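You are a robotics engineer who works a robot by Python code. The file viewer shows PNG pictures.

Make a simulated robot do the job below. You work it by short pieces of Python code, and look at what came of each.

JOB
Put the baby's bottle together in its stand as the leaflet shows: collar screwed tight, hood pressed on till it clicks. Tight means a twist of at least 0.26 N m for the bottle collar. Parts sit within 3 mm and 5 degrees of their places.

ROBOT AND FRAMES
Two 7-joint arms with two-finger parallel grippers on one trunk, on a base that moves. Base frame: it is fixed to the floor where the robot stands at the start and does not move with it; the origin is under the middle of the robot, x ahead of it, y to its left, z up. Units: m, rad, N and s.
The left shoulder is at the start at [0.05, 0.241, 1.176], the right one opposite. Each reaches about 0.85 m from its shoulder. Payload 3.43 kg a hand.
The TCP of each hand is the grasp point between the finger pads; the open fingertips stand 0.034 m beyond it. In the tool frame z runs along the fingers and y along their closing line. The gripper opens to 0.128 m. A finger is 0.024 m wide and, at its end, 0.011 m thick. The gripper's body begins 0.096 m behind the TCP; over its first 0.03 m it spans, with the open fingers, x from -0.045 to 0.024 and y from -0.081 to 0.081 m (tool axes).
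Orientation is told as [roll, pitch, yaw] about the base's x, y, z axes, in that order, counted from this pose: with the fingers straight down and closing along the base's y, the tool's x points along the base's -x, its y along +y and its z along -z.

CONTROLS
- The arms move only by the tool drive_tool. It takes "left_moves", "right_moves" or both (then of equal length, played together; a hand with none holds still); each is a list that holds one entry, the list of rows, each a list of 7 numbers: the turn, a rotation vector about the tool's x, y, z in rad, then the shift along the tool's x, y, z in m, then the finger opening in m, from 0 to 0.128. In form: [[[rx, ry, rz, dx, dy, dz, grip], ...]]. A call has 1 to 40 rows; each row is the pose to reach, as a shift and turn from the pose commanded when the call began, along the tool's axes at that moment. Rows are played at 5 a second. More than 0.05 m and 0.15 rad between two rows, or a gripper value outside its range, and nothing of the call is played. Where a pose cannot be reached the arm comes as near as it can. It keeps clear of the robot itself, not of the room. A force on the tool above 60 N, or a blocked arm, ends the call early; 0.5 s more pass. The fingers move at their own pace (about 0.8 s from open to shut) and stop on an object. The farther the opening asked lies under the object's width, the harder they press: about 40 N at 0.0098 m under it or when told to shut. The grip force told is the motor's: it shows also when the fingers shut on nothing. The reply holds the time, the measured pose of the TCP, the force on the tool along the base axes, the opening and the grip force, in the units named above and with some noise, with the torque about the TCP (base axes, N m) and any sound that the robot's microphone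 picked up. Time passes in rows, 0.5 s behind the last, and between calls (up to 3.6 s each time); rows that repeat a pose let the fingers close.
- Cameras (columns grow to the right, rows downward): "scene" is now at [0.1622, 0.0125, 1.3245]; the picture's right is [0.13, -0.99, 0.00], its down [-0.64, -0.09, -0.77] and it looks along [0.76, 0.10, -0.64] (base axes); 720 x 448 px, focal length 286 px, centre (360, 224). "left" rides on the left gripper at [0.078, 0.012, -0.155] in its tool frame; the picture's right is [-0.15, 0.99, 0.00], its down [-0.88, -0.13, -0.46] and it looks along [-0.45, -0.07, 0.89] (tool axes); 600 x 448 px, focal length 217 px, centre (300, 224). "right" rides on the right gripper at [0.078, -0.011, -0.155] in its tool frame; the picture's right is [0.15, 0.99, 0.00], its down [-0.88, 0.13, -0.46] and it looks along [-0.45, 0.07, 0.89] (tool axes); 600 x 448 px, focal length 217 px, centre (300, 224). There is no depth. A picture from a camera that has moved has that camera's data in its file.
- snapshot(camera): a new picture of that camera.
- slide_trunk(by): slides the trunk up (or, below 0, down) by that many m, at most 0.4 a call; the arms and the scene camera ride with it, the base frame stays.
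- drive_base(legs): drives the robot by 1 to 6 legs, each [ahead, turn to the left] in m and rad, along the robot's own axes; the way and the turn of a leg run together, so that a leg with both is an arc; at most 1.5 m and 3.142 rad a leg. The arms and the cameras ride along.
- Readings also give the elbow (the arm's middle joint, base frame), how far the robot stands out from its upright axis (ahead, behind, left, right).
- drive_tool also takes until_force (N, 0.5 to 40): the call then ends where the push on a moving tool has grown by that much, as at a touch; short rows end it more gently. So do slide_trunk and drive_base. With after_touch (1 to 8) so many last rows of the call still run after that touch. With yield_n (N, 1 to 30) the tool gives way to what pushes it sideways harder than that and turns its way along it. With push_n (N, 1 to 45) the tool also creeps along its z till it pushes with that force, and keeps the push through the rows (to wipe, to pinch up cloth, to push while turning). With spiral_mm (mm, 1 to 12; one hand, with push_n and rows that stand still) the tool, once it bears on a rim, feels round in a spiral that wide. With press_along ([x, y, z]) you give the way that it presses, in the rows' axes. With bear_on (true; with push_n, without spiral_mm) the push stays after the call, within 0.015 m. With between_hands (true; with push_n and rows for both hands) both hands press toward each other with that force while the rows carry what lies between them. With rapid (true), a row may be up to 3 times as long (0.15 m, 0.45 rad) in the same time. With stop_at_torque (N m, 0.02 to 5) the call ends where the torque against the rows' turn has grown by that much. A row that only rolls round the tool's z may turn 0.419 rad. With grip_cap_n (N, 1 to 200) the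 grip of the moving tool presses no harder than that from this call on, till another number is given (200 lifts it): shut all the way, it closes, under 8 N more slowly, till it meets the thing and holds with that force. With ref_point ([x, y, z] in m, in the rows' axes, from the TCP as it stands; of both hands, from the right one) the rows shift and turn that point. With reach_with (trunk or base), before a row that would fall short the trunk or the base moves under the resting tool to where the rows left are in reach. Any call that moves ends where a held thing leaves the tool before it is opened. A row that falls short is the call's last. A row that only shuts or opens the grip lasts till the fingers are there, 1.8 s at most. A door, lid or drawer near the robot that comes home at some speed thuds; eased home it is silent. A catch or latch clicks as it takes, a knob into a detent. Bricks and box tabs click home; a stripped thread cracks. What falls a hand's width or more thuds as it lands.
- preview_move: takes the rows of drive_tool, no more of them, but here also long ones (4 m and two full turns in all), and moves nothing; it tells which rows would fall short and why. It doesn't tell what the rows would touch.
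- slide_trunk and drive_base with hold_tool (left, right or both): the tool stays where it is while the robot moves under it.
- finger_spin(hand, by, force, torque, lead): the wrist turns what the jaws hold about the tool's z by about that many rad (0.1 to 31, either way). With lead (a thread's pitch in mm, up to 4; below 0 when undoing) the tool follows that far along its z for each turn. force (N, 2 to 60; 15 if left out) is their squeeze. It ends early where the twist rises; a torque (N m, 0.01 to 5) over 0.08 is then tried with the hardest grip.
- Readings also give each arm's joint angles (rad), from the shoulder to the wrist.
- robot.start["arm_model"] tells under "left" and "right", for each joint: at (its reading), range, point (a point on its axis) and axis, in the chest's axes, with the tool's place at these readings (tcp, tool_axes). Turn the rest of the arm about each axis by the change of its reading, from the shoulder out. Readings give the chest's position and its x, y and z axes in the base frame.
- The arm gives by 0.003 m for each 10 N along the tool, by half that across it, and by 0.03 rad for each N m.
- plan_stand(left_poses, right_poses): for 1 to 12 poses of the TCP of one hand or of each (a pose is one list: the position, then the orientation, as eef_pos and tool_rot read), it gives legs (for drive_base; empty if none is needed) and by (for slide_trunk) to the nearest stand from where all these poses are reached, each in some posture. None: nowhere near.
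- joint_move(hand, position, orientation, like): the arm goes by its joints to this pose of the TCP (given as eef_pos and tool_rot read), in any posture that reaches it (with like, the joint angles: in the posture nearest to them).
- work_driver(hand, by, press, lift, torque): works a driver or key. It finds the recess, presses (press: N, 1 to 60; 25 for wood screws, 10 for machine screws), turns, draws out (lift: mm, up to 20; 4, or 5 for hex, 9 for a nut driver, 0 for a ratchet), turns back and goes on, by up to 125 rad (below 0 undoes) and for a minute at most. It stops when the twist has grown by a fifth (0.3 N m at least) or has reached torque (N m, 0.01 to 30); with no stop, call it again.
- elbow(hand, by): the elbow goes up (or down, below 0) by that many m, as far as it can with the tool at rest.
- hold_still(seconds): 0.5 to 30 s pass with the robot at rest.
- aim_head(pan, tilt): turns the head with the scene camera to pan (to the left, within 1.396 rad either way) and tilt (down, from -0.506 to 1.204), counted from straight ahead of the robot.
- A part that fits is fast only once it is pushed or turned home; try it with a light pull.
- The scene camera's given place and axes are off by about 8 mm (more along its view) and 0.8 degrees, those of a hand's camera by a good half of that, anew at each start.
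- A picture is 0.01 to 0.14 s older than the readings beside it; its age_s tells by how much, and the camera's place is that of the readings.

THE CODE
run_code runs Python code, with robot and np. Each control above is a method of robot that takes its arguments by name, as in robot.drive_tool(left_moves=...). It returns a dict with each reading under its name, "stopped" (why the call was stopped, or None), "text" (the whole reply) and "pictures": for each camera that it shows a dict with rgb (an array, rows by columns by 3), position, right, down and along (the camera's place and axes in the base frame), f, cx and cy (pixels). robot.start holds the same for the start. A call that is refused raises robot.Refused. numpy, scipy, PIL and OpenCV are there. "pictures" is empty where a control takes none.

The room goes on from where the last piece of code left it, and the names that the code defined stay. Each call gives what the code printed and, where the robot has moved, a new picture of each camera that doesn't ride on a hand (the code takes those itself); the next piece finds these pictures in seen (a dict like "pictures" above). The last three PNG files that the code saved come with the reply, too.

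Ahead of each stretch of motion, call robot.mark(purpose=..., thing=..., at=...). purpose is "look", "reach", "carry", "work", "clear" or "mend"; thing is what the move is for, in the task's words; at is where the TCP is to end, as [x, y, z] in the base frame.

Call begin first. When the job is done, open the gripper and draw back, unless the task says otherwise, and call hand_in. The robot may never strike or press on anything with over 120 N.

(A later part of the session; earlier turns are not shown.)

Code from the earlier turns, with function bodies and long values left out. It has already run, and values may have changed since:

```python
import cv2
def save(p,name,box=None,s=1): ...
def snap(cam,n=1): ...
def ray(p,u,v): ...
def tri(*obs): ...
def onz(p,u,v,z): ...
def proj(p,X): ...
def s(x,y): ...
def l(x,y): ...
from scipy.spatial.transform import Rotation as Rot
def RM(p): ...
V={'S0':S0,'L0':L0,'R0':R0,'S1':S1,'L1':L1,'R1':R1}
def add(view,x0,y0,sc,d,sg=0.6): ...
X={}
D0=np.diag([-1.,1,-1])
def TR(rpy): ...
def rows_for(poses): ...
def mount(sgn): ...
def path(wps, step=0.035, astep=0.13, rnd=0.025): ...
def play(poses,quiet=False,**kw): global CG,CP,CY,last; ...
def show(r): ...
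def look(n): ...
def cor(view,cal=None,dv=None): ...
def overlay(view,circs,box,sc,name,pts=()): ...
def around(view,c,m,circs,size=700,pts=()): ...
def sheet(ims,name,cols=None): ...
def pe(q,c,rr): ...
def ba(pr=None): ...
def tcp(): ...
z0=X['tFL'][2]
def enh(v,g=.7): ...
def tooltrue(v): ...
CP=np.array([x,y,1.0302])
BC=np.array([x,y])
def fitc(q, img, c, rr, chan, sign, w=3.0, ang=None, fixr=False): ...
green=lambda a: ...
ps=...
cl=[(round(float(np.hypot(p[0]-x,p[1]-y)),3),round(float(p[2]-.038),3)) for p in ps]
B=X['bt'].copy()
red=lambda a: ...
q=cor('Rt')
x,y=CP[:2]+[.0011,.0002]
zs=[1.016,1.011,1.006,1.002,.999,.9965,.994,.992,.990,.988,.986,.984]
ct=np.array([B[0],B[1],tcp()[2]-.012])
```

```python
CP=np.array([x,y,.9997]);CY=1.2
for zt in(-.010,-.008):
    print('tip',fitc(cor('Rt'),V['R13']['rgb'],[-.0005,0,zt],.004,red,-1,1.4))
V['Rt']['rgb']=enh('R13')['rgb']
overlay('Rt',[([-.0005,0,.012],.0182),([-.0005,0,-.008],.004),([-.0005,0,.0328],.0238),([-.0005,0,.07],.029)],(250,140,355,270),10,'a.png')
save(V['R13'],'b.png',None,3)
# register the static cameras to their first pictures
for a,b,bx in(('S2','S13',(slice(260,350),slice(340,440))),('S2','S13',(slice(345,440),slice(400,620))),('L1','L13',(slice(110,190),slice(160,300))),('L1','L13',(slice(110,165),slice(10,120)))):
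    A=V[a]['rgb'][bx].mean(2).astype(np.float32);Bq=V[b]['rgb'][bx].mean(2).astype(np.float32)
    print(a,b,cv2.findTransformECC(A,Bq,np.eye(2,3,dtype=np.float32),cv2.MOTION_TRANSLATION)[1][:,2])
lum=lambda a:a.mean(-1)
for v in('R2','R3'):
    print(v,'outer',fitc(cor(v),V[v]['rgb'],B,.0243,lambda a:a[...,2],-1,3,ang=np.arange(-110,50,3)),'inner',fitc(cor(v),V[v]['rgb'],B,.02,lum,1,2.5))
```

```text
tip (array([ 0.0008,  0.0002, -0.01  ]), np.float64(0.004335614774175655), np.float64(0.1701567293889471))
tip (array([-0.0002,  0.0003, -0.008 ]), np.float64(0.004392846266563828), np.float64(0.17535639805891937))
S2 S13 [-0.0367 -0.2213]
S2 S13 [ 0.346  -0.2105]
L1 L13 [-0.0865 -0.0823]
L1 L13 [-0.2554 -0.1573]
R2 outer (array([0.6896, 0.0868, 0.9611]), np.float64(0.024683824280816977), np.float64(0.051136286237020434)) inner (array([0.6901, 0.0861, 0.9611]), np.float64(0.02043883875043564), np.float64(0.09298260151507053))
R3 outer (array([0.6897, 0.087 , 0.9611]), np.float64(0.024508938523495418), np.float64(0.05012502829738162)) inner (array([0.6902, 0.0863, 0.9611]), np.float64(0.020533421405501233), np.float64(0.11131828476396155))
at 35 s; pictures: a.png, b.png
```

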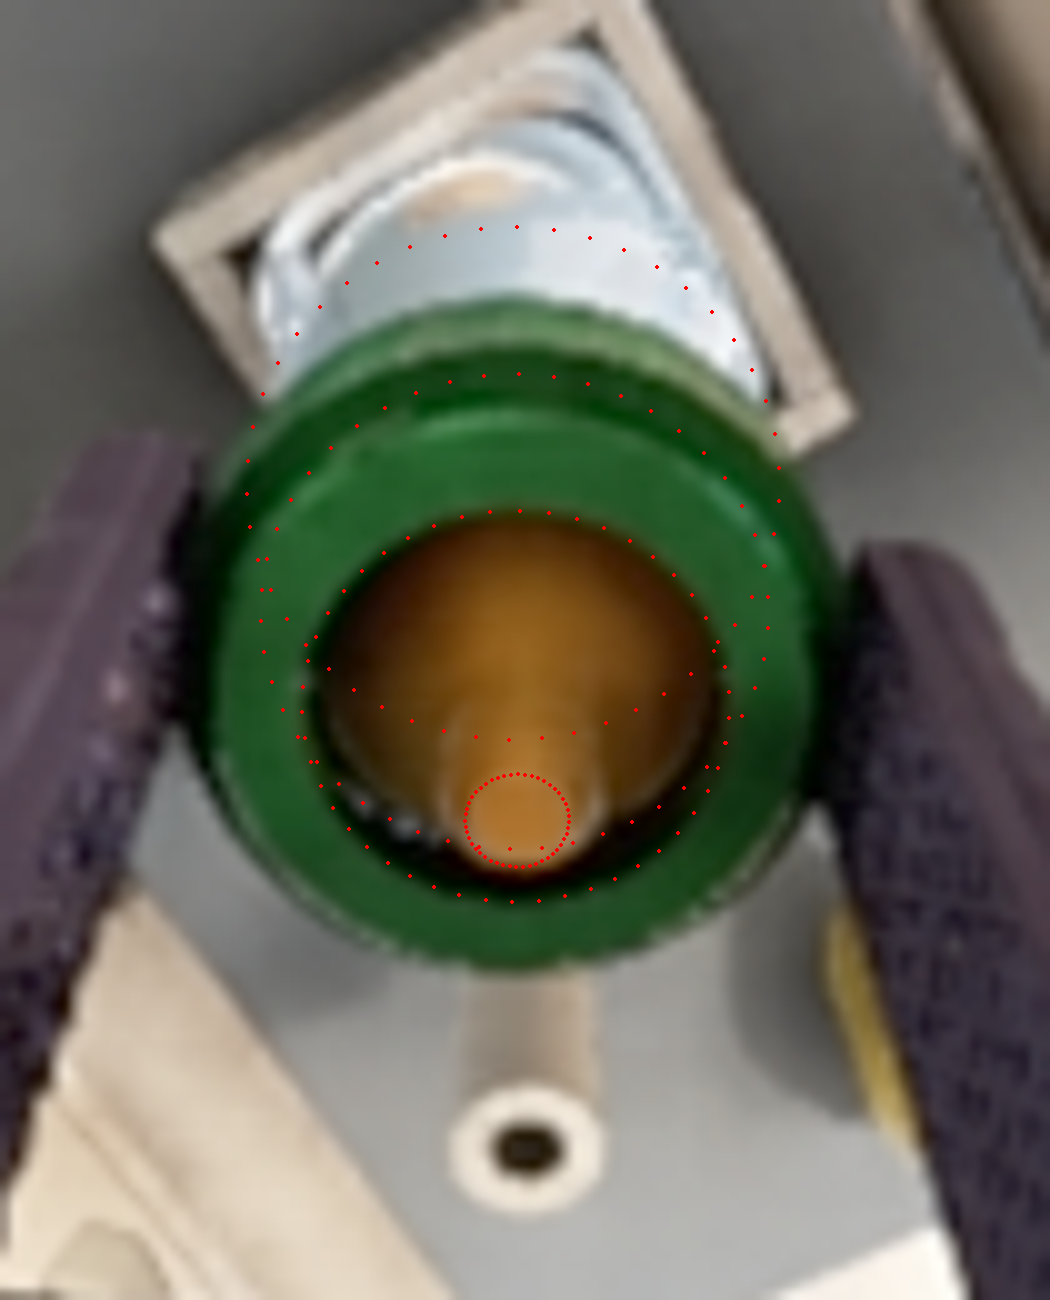

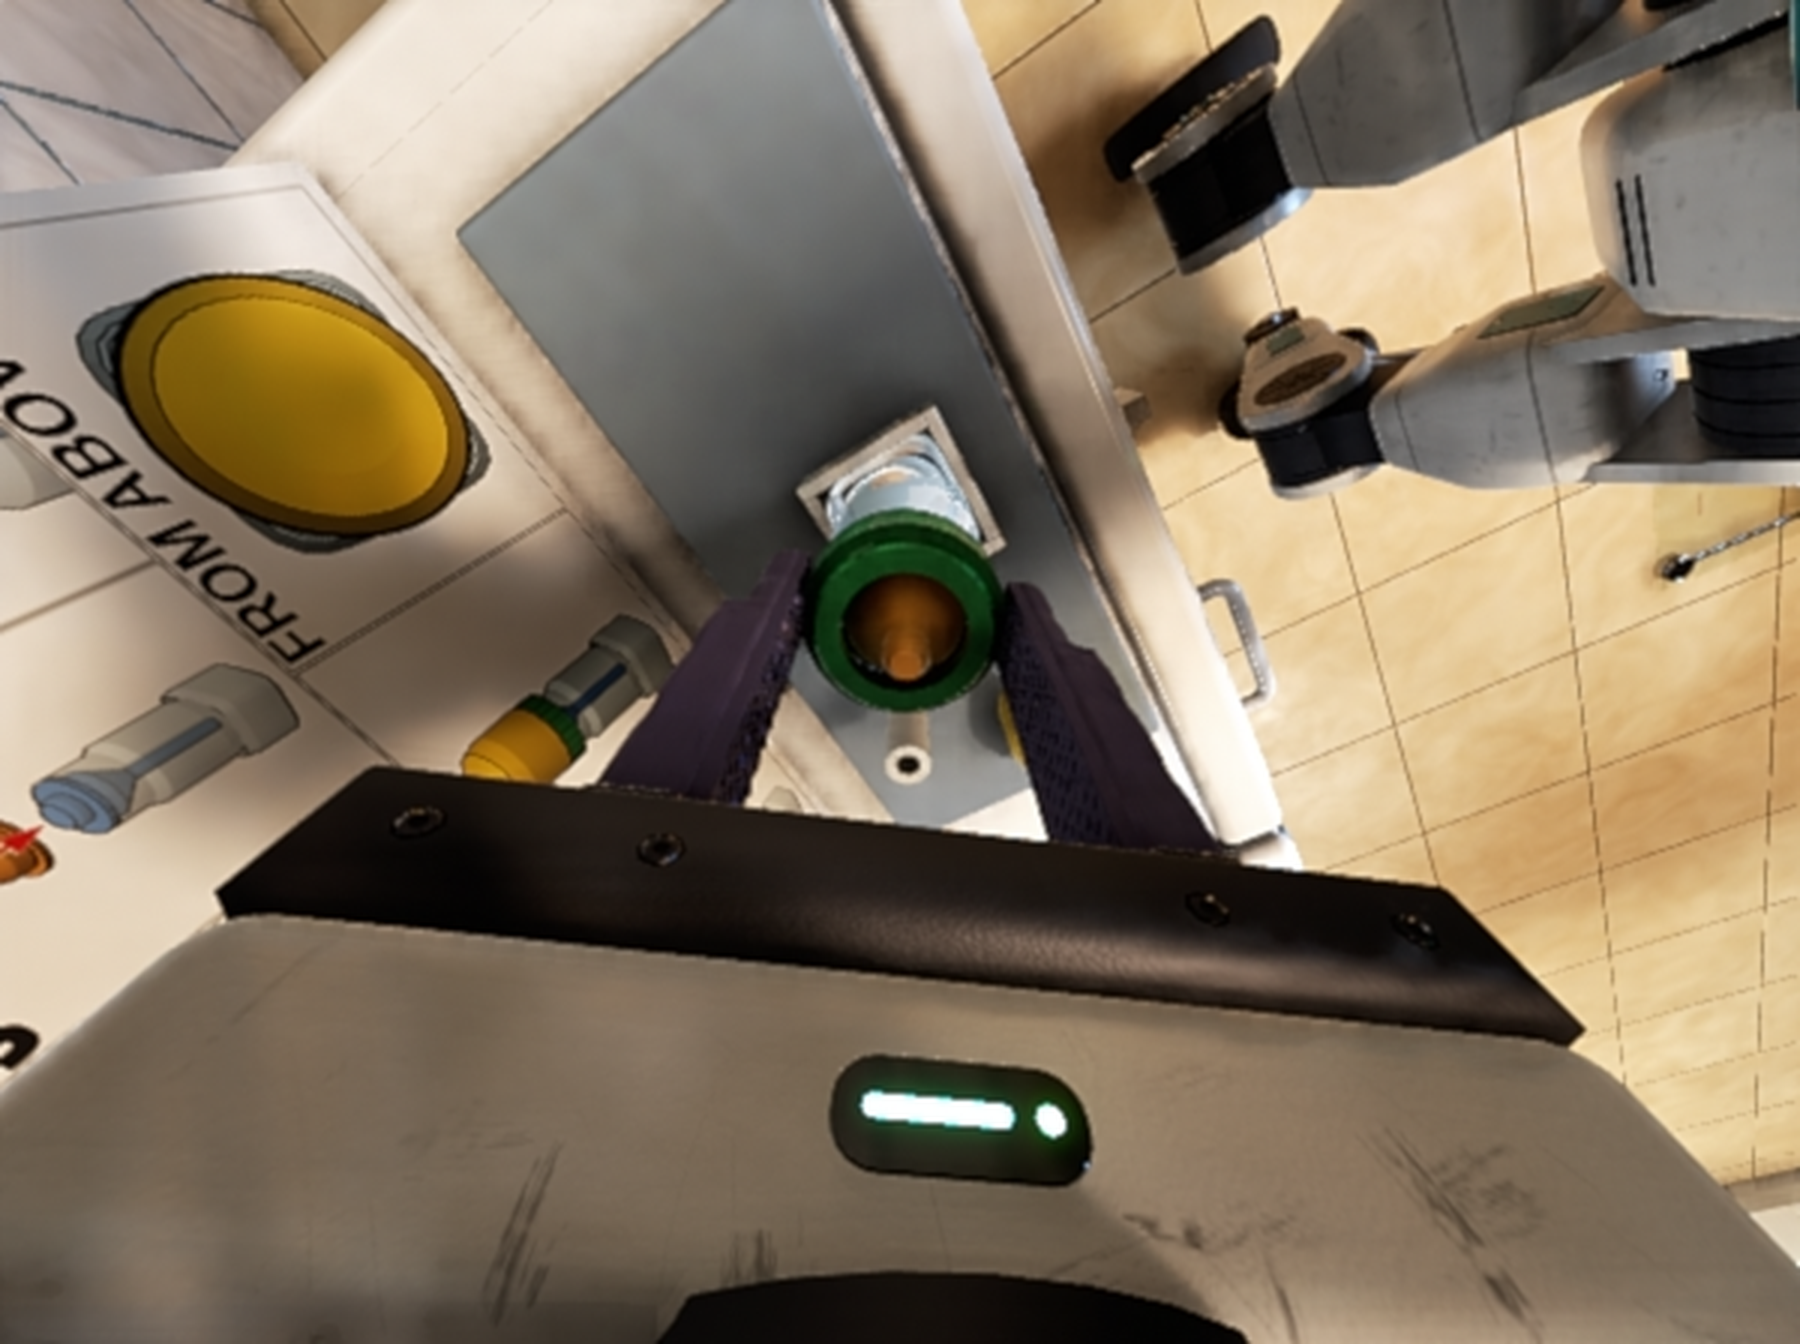

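```python
add('R13',0,0,3,dict(sFR=(935,404),tBR=(457,236),lfBR=(296,185),lfM=(566,511)),.5)
add('R13',250,140,10,dict(sBR=(148,238),sFL=(860,415)),.4)
ba(['bt','hood','col','tFL','sFR','sFL','sBR','sBL'])
p,T=tooltrue('R13');print(p,Rot.from_matrix(T@D0).as_euler('xyz'),p+T@[-.0005,0,.012],p+T@[-.0005,0,.037])
print(np.mean([X[k] for k in('sFR','sFL','sBR','sBL')],0))
gr=lambda a:a[...,1]-(a[...,0]+a[...,2])/2
print('collar base on tray S',fitc(cor('S2'),V['S2']['rgb'],[*X['col'][:2],z0],.03,gr,-1,3,ang=np.arange(95,235,4)))
print('collar base on tray R',fitc(cor('R3'),V['R3']['rgb'],[*X['col'][:2],z0],.03,gr,-1,4,ang=np.arange(55,195,4)))
sheet([around(v,B+[0,0,.01],.045,[(B,.0245)],800) for v in('S13','L13')],'a.png')
```

```text
rms 0.5963877216420884 2.0889134659571105
bt [0.6897 0.0867 0.961 ] [0.0005 0.0004 0.001 ]
col [ 0.7788 -0.0355  0.86  ] [0.0006 0.0005 0.001 ]
hood [0.6331 0.2145 0.8828] [0.0005 0.0006 0.0012]
sBL [0.7133 0.131  0.8618] [0.0007 0.0005 0.0017]
sBR [0.7338 0.0631 0.8643] [0.0008 0.0008 0.0022]
sFL [0.646  0.1098 0.8623] [0.0005 0.0005 0.001 ]
sFR [0.6666 0.043  0.8623] [0.0005 0.0005 0.001 ]
tFL [0.5743 0.2491 0.8347] [0.0007 0.0007 0.001 ]
[0.691  0.0871 0.9983] [ 0.0052 -0.0027  1.1969] [0.6912 0.0876 0.9863] [0.6911 0.0878 0.9613]
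[0.6899 0.0867 0.8627]
collar base on tray S (array([ 0.7791, -0.0359,  0.8343]), np.float64(0.02977441319315083), np.float64(0.24094660851278066))
collar base on tray R (array([ 0.7795, -0.0371,  0.8343]), np.float64(0.030371421762738403), np.float64(0.1353230077034799))
at 35 s; pictures: a.png
```

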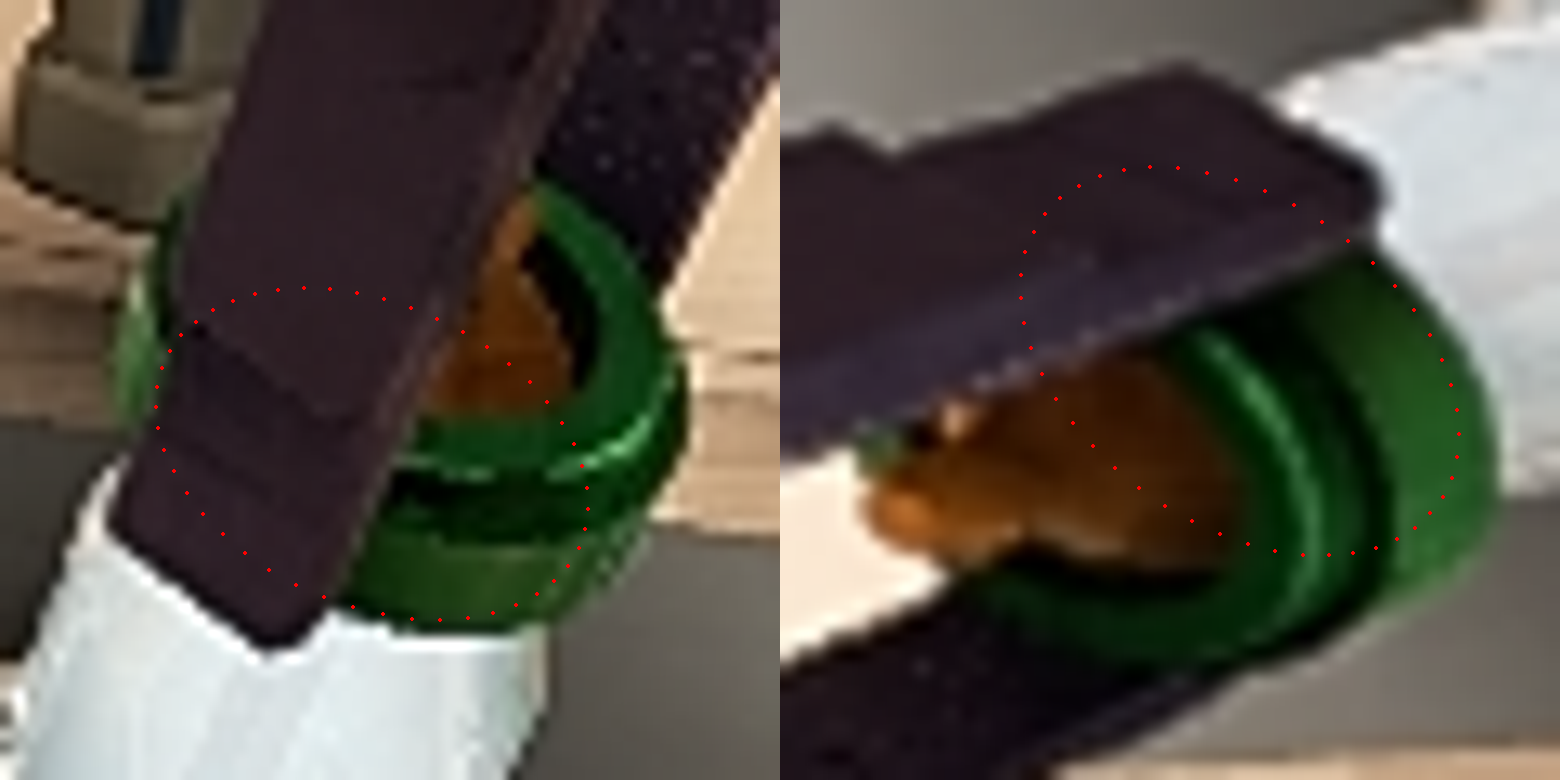

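```python
x,y=CP[:2]+[-.0012,-.0010]
zs=[.9997,.9985,.9965,.9945,.9925,.9905,.9885,.9865,.9845]
play([[x,y,z,1.2,0] for z in zs],until_force=5)
look(14)
ct=np.array([B[0],B[1],tcp()[2]-.012])
sheet([around(v,ct-[0,0,.01],.055,k,600) for k in([],[(ct,.0182),(ct-[0,0,.025],.0295)]) for v in('R14','S14','L14')],'a.png',3)
print(fitc(cor('Rt'),V['R14']['rgb'],[0,0,.012],.018,lambda a:a[...,1]-a[...,0],1,3))
```

```text
time_s: 36.7
right_eef_pos: [0.689, 0.0853, 0.993]
right_tool_rot: [0.004, 0.0, 1.199]
right_force: [0.9, 0.3, 0.3]
right_torque: [-0.05, -0.02, 0.0]
right_grip_width: 0.0589
right_finger_force: 27.5
right_joint angles: [1.716, 0.599, -1.587, 1.74, -1.44, 1.613, -2.819]
right_elbow: [0.6554, -0.2144, 1.2139]
right joints allow a turn about the tool's z of: [6.109, -0.175]
chest position: [0.2151, 0.0408, 1.1743]
stopped in row 7 (right hand): the force on the tool changed by as much as was asked; the commanded pose now lies on the row's line, as far along as the tool got | stopped: stopped in row 7 (right hand): the force on the tool changed by as much as was asked; the commanded pose now lies on the row's line, as far along as the tool got
cmd [0.689  0.0853 0.993 ] 1.1989999999999998
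(array([-0.0002, -0.    ,  0.012 ]), np.float64(0.01808341563652293), np.float64(0.22096690911106892))
at 37 s; pictures: scene, a.png
```

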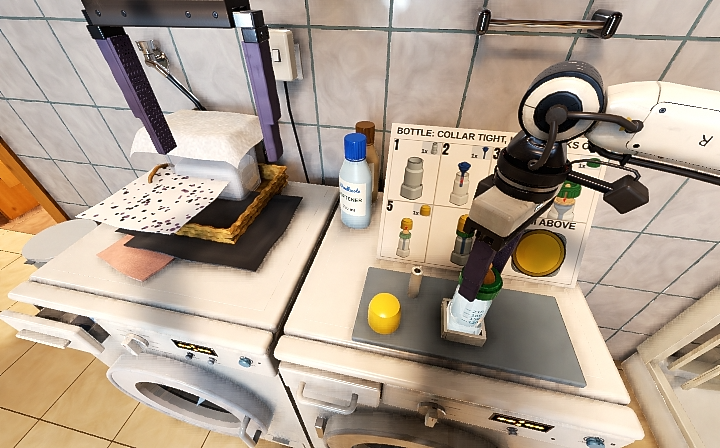

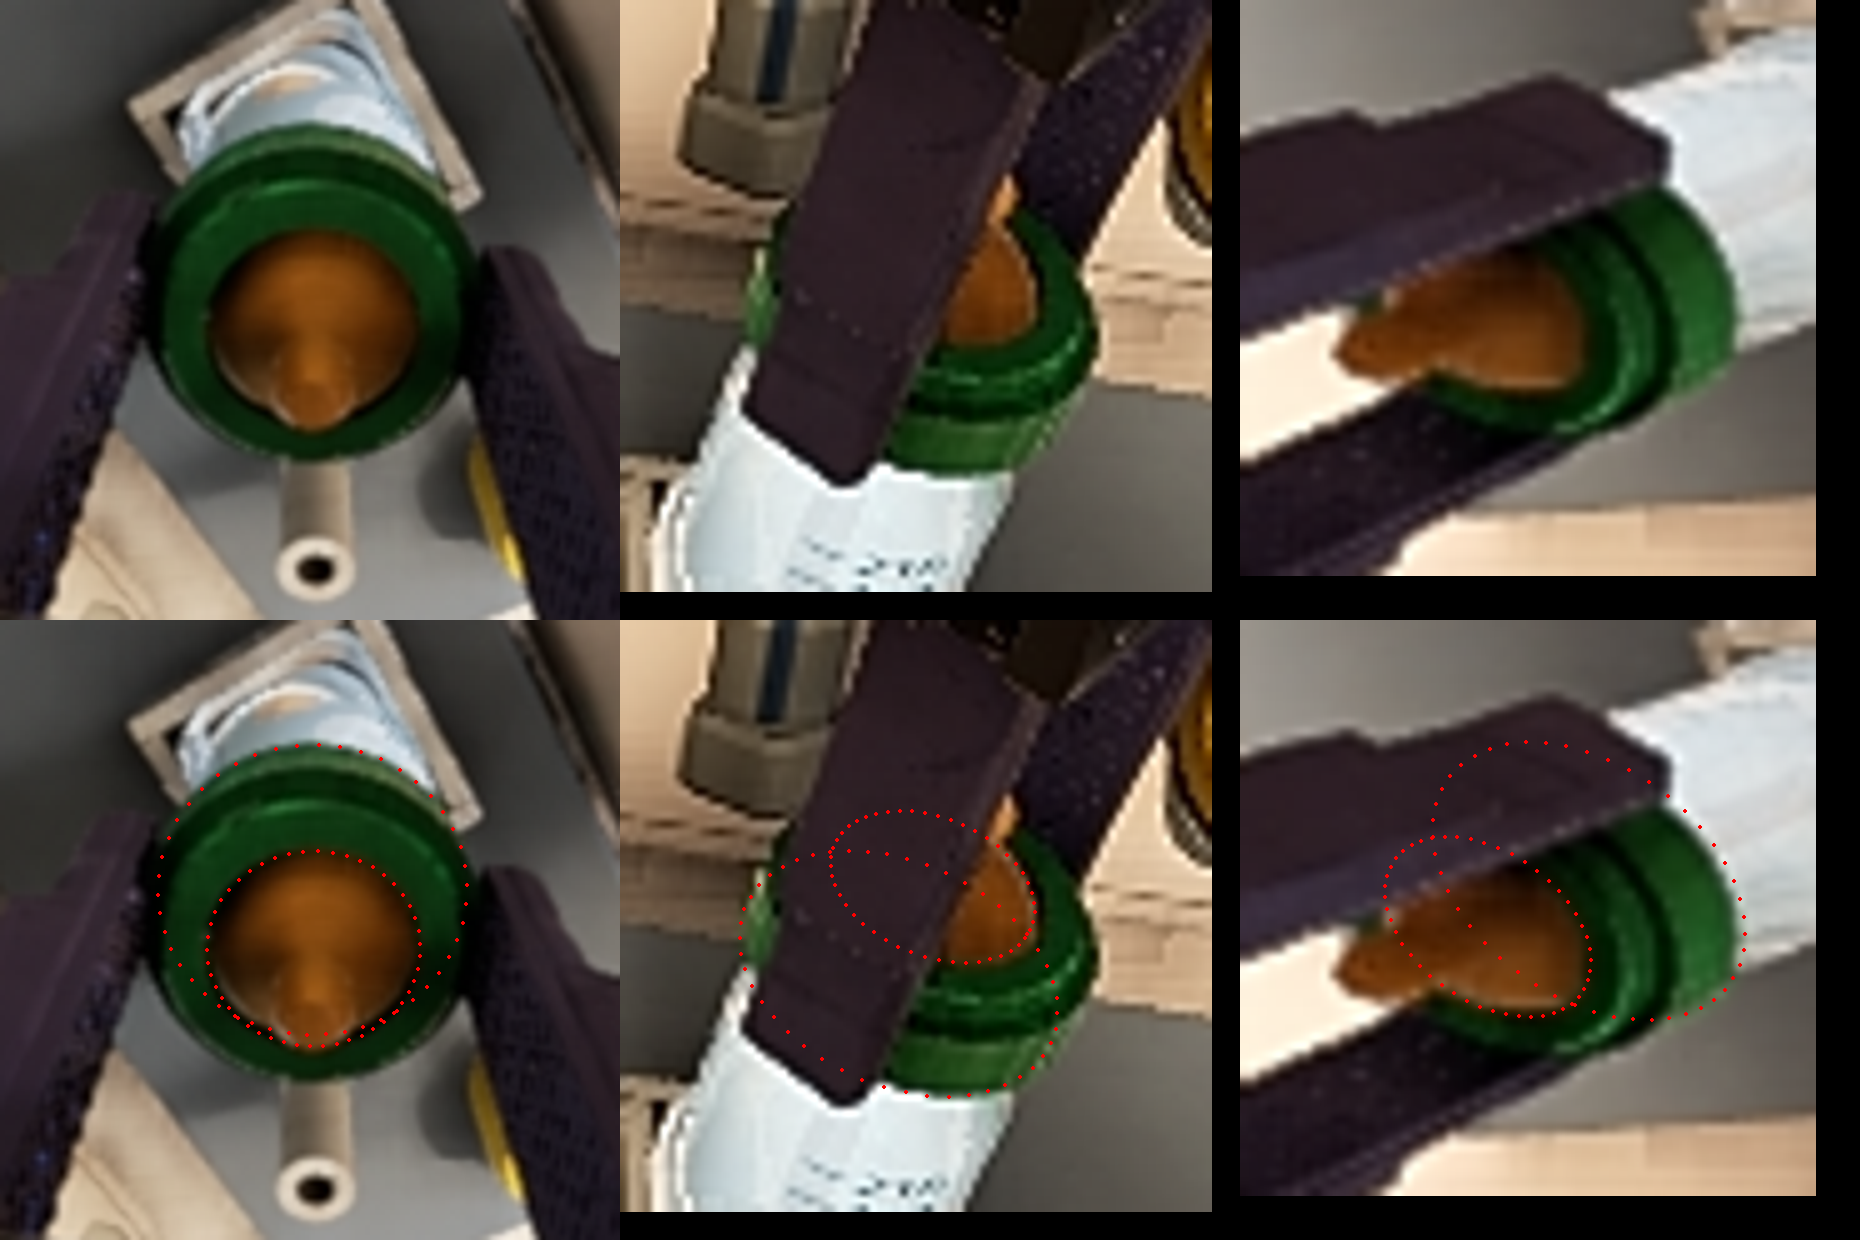

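```python
CP=np.array([x,y,.994]);CY=1.2
BC=np.array([x,y])
robot.mark(purpose='work',thing='bottle collar',at=[x,y,.988])
ang=np.r_[.08,.2,np.arange(.4,5.81,.2),5.9]
ps=[[x,y,CP[2],1.2-a,0] for a in ang]
pv=robot.preview_move(right_moves=rows_for(ps))['text'];print(pv)
if pv.startswith('every'):
    r=robot.drive_tool(right_moves=rows_for(ps),push_n=5,stop_at_torque=.18,grip_cap_n=14);last=r;show(r)
    look(15)
    ct=np.array([B[0],B[1],tcp()[2]-.012])
    sheet([around(v,ct-[0,0,.01],.055,k,600) for k in([],[(ct,.0182),(ct-[0,0,.025],.0295)]) for v in('R15','S15','L15')],'a.png',3)
    print(fitc(cor('Rt'),V['R15']['rgb'],[0,0,.012],.018,lambda a:a[...,1]-a[...,0],1,3))
```

```text
every row is in reach
time_s: 43.4
right_eef_pos: [0.6875, 0.0861, 0.9895]
right_tool_rot: [-0.007, -0.002, 1.583]
right_force: [1.3, -0.2, 5.6]
right_torque: [0.01, -0.04, 0.08]
right_grip_width: 0.0591
right_finger_force: 16.8
right_joint angles: [2.012, 0.541, -1.983, 1.749, -1.23, 1.344, 3.03]
right_elbow: [0.641, -0.203, 1.2847]
right joints allow a turn about the tool's z of: [0.0, -6.109]
chest position: [0.2156, 0.0414, 1.1747] | stopped: None
(array([-0.0005, -0.    ,  0.012 ]), np.float64(0.018472357529466524), np.float64(0.12924988491867448))
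at 43 s; pictures: scene, a.png
```

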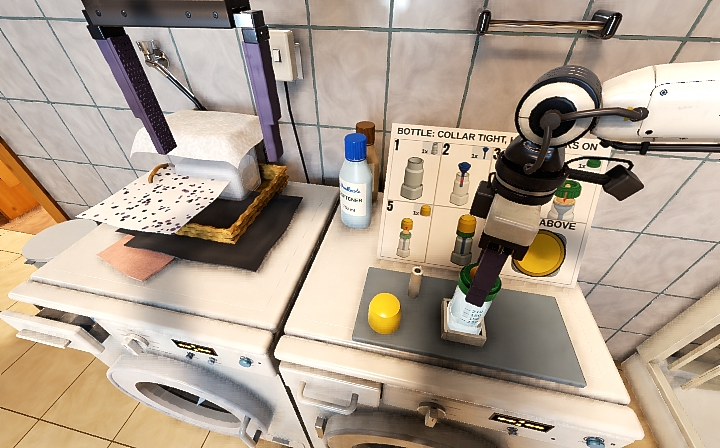

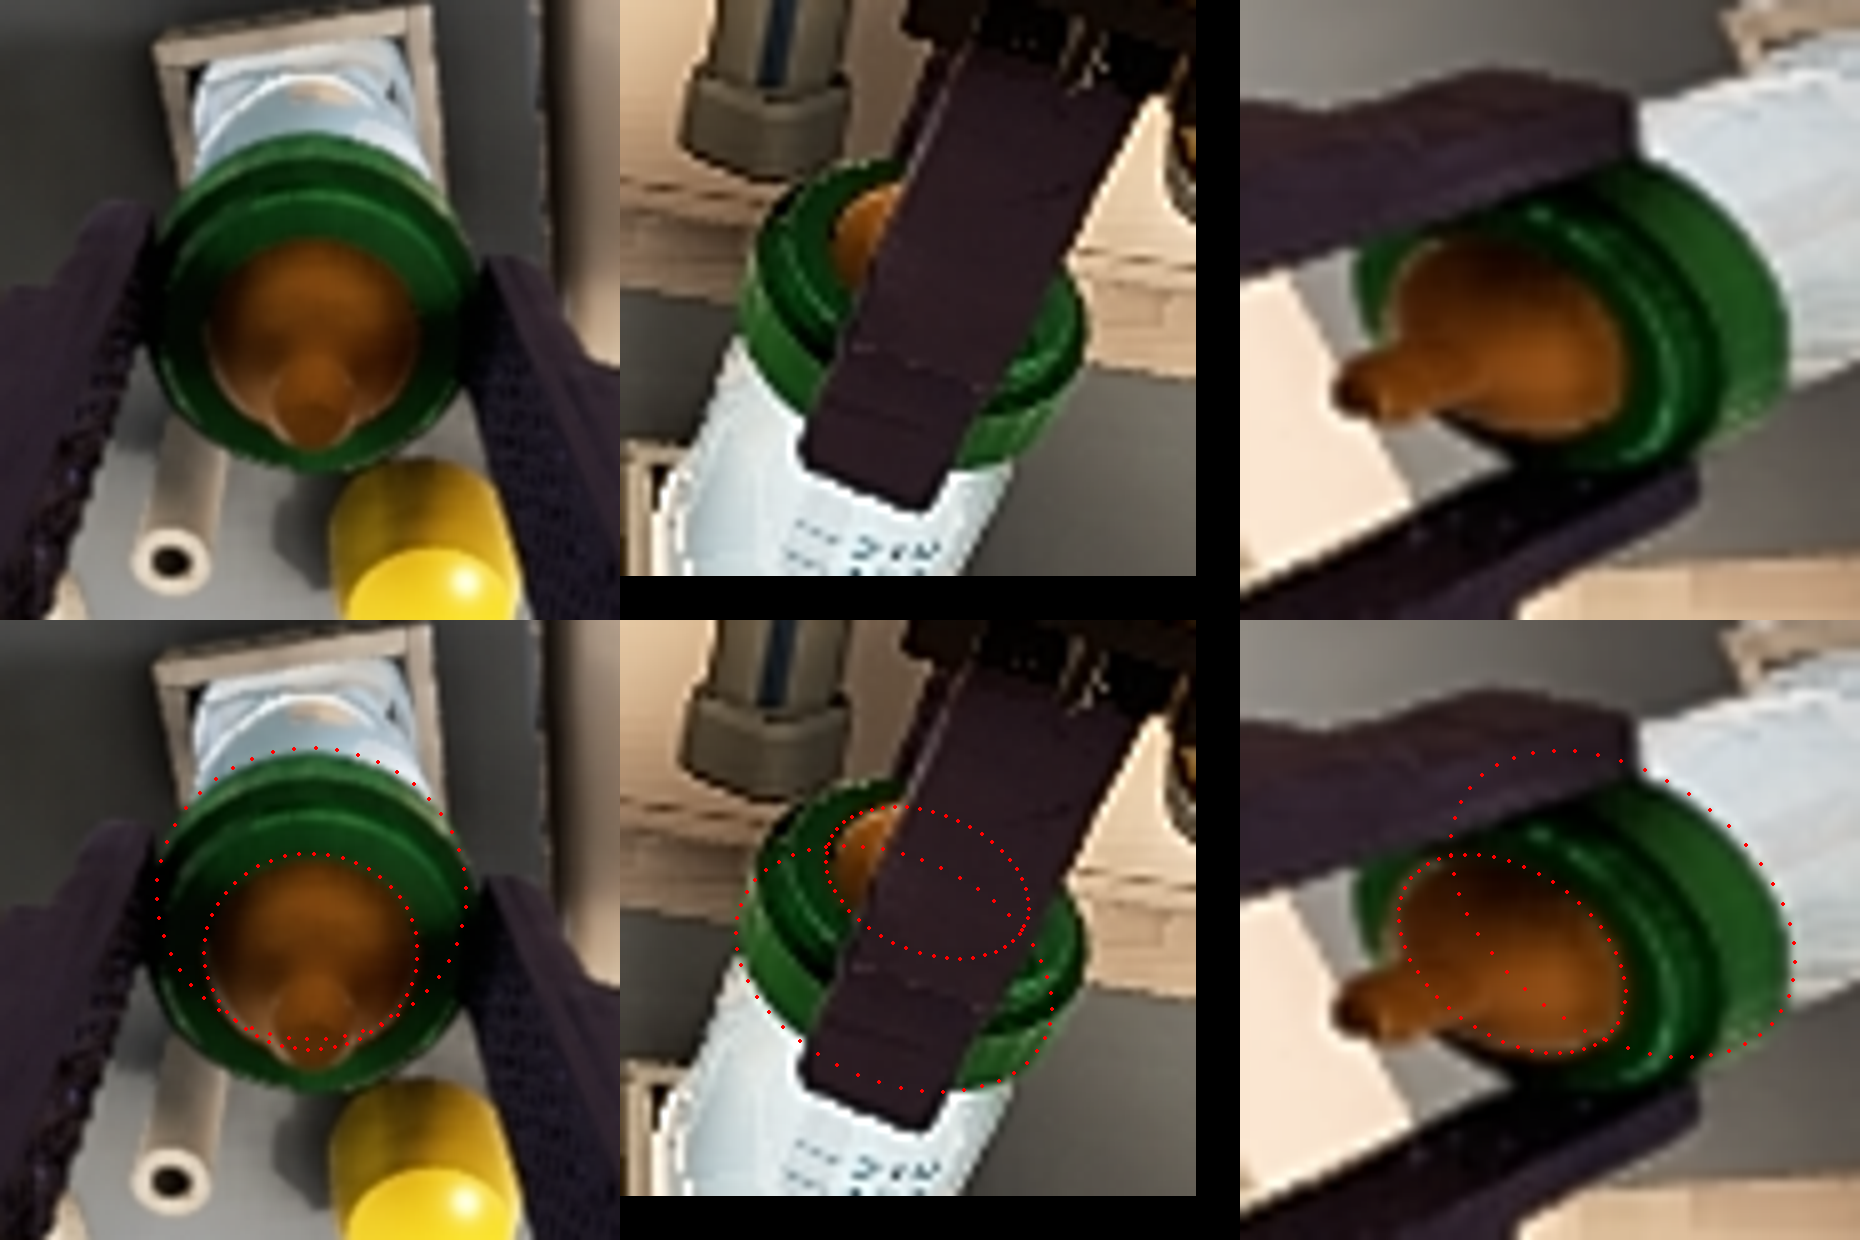

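```python
CY=1.2-5.9;CP=np.array([x,y,.989])
zz=CP[2]+.0015;x+=.0003
back=np.r_[0,.15,np.arange(.5,4.6,.4),4.7]
ps=[[x,y,zz,CY+a,.071] for a in back]
ps.append([x,y,zz,CY+4.7,0])
play(ps,grip_cap_n=14)
look(16)
ct=np.array([B[0],B[1],.9775])
sheet([around(v,ct-[0,0,.01],.055,[(ct,.0182),(ct-[0,0,.025],.0295)],600) for v in('R16','S16','L16')],'a.png',3)
print(fitc(cor('Rt'),V['R16']['rgb'],[0,0,.012],.018,lambda a:a[...,1]-a[...,0],1,3))
```

```text
time_s: 48.1
right_eef_pos: [0.689, 0.0859, 0.9891]
right_tool_rot: [0.001, 0.0, -0.001]
right_force: [0.1, 0.5, 0.6]
right_torque: [-0.04, 0.02, 0.01]
right_grip_width: 0.0595
right_finger_force: 11.6
right_joint angles: [1.782, 0.593, -1.684, 1.744, -1.398, 1.546, -1.625]
right_elbow: [0.6509, -0.2124, 1.2299]
right joints allow a turn about the tool's z of: [4.712, -1.396]
chest position: [0.2165, 0.0416, 1.1748] | stopped: None
cmd [0.6892 0.0848 0.9905] 0.0
(array([-0.0008, -0.0002,  0.012 ]), np.float64(0.018714859606099702), np.float64(0.1911407897417835))
at 48 s; pictures: scene, a.png
```

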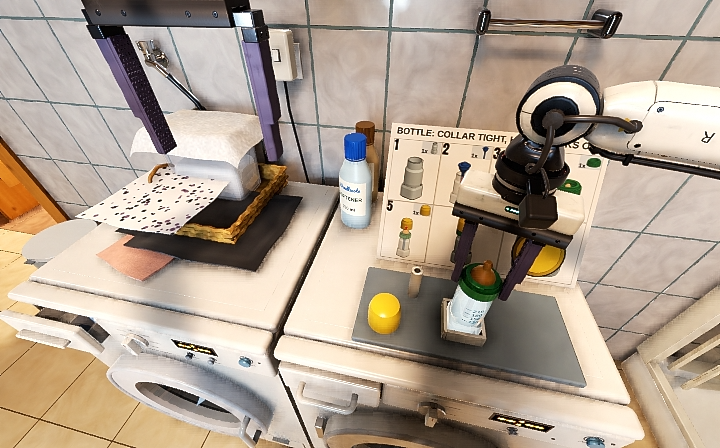

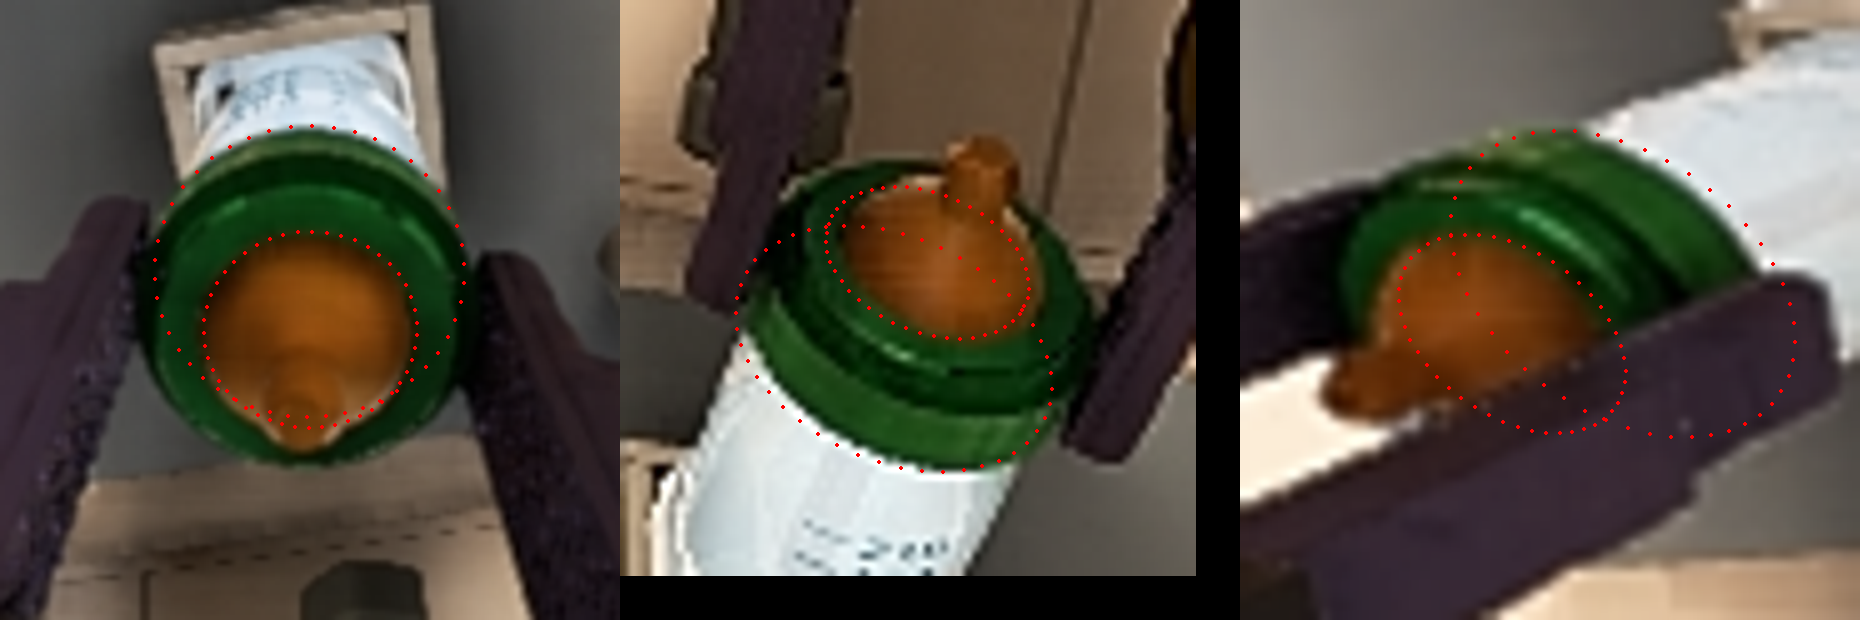

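```python
robot.mark(purpose='work',thing='bottle collar',at=[x,y,.986])
y+=.0005
ang=np.r_[.05,np.arange(.15,4.6,.12)]
ps=[[x,y,CP[2],CY-a,0] for a in ang];print(len(ps))
r=robot.drive_tool(right_moves=rows_for(ps),push_n=3,stop_at_torque=.2);last=r;show(r)
look(17)
ct=np.array([B[0],B[1],tcp()[2]-.012])
sheet([around(v,ct-[0,0,.01],.055,k,600) for k in([],[(ct,.0182),(ct-[0,0,.025],.0295)]) for v in('R17','S17','L17')],'a.png',3)
```

```text
39
time_s: 56.4
right_eef_pos: [0.6903, 0.0856, 0.9861]
right_tool_rot: [-0.008, -0.004, 1.69]
right_force: [2.2, 2.6, -0.5]
right_torque: [0.14, -0.28, 0.04]
right_grip_width: 0.0593
right_finger_force: 11.8
right_joint angles: [1.913, 0.574, -1.861, 1.751, -1.311, 1.421, 2.946]
right_elbow: [0.649, -0.2115, 1.2586]
right joints allow a turn about the tool's z of: [0.0, -5.934]
chest position: [0.2166, 0.0417, 1.1747] | stopped: None
at 56 s; pictures: scene, a.png
```

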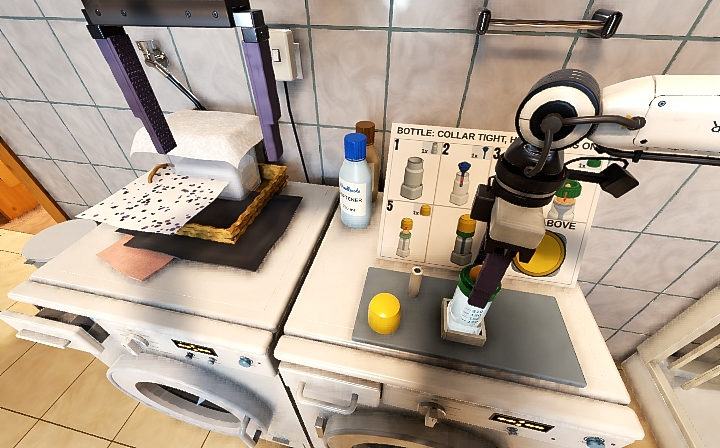

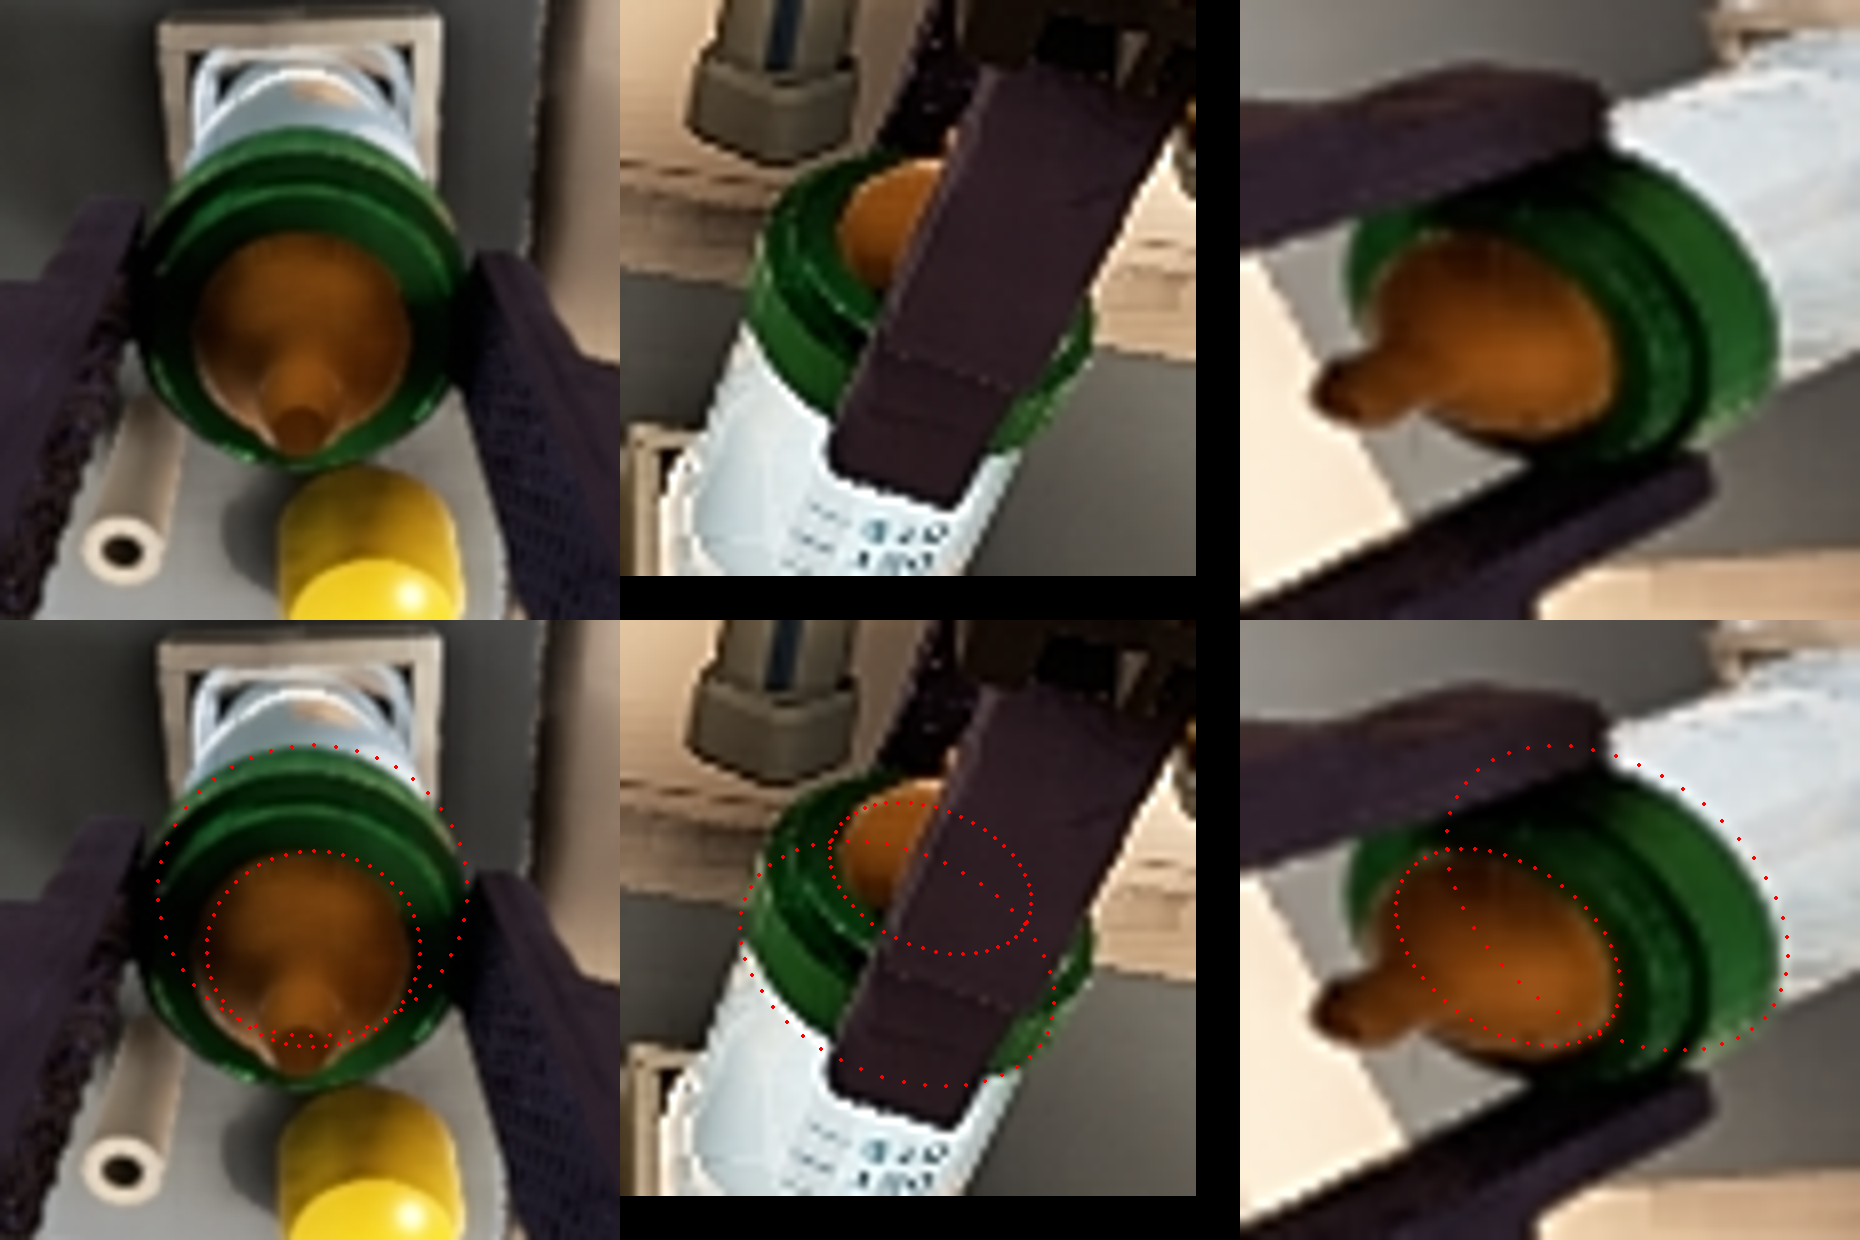

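```python
CY=CY-ang[-1];CP=np.array([x,y,.9875])
zz=.9875;y+=.0005
back=np.r_[0,.15,np.arange(.5,4.2,.4),4.3]
ps=[[x,y,zz,CY+a,.071] for a in back]
ps.append([x,y,zz,CY+4.3,0])
play(ps,grip_cap_n=16)
look(18)
ang=np.r_[.05,np.arange(.15,4.2,.11)]
ps=[[x,y,CP[2]-a*.002/(2*np.pi),CY-a,0] for a in ang];print(len(ps))
r=robot.drive_tool(right_moves=rows_for(ps),push_n=4,stop_at_torque=.2);last=r;show(r)
look(19)
ct=np.array([B[0],B[1],tcp()[2]-.012])
sheet([around(c+n,ct-[0,0,.01],.055,[(ct,.0182),(ct-[0,0,.025],.0295)],600) for n in('18','19') for c in 'RSL'],'a.png',3)
```

```text
time_s: 61.2
right_eef_pos: [0.6886, 0.0862, 0.9857]
right_tool_rot: [0.005, 0.0, -0.288]
right_force: [0.2, 0.8, 0.8]
right_torque: [0.0, 0.0, -0.01]
right_grip_width: 0.0588
right_finger_force: 14.0
right_joint angles: [1.714, 0.599, -1.607, 1.745, -1.447, 1.588, -1.328]
right_elbow: [0.6569, -0.2135, 1.2151]
right joints allow a turn about the tool's z of: [4.363, -1.571]
chest position: [0.2165, 0.0416, 1.1747] | stopped: None
cmd [0.6892 0.0858 0.9875] -0.2900000000000018
38
time_s: 66.2
right_eef_pos: [0.6902, 0.0876, 0.9835]
right_tool_rot: [0.002, -0.001, -2.547]
right_force: [0.4, 0.8, 0.0]
right_torque: [0.03, -0.01, -0.02]
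right_grip_width: 0.059
right_finger_force: 14.0
right_joint angles: [1.742, 0.592, -1.646, 1.742, -1.431, 1.567, 0.927]
right_elbow: [0.6526, -0.2111, 1.2202]
right joints allow a turn about the tool's z of: [2.094, -3.84]
chest position: [0.2165, 0.0417, 1.1746]
stopped in row 23 (right hand): the torque grew by the amount asked; the commanded pose is now the measured one | stopped: stopped in row 23 (right hand): the torque grew by the amount asked; the commanded pose is now the measured one
at 66 s; pictures: scene, a.png
```

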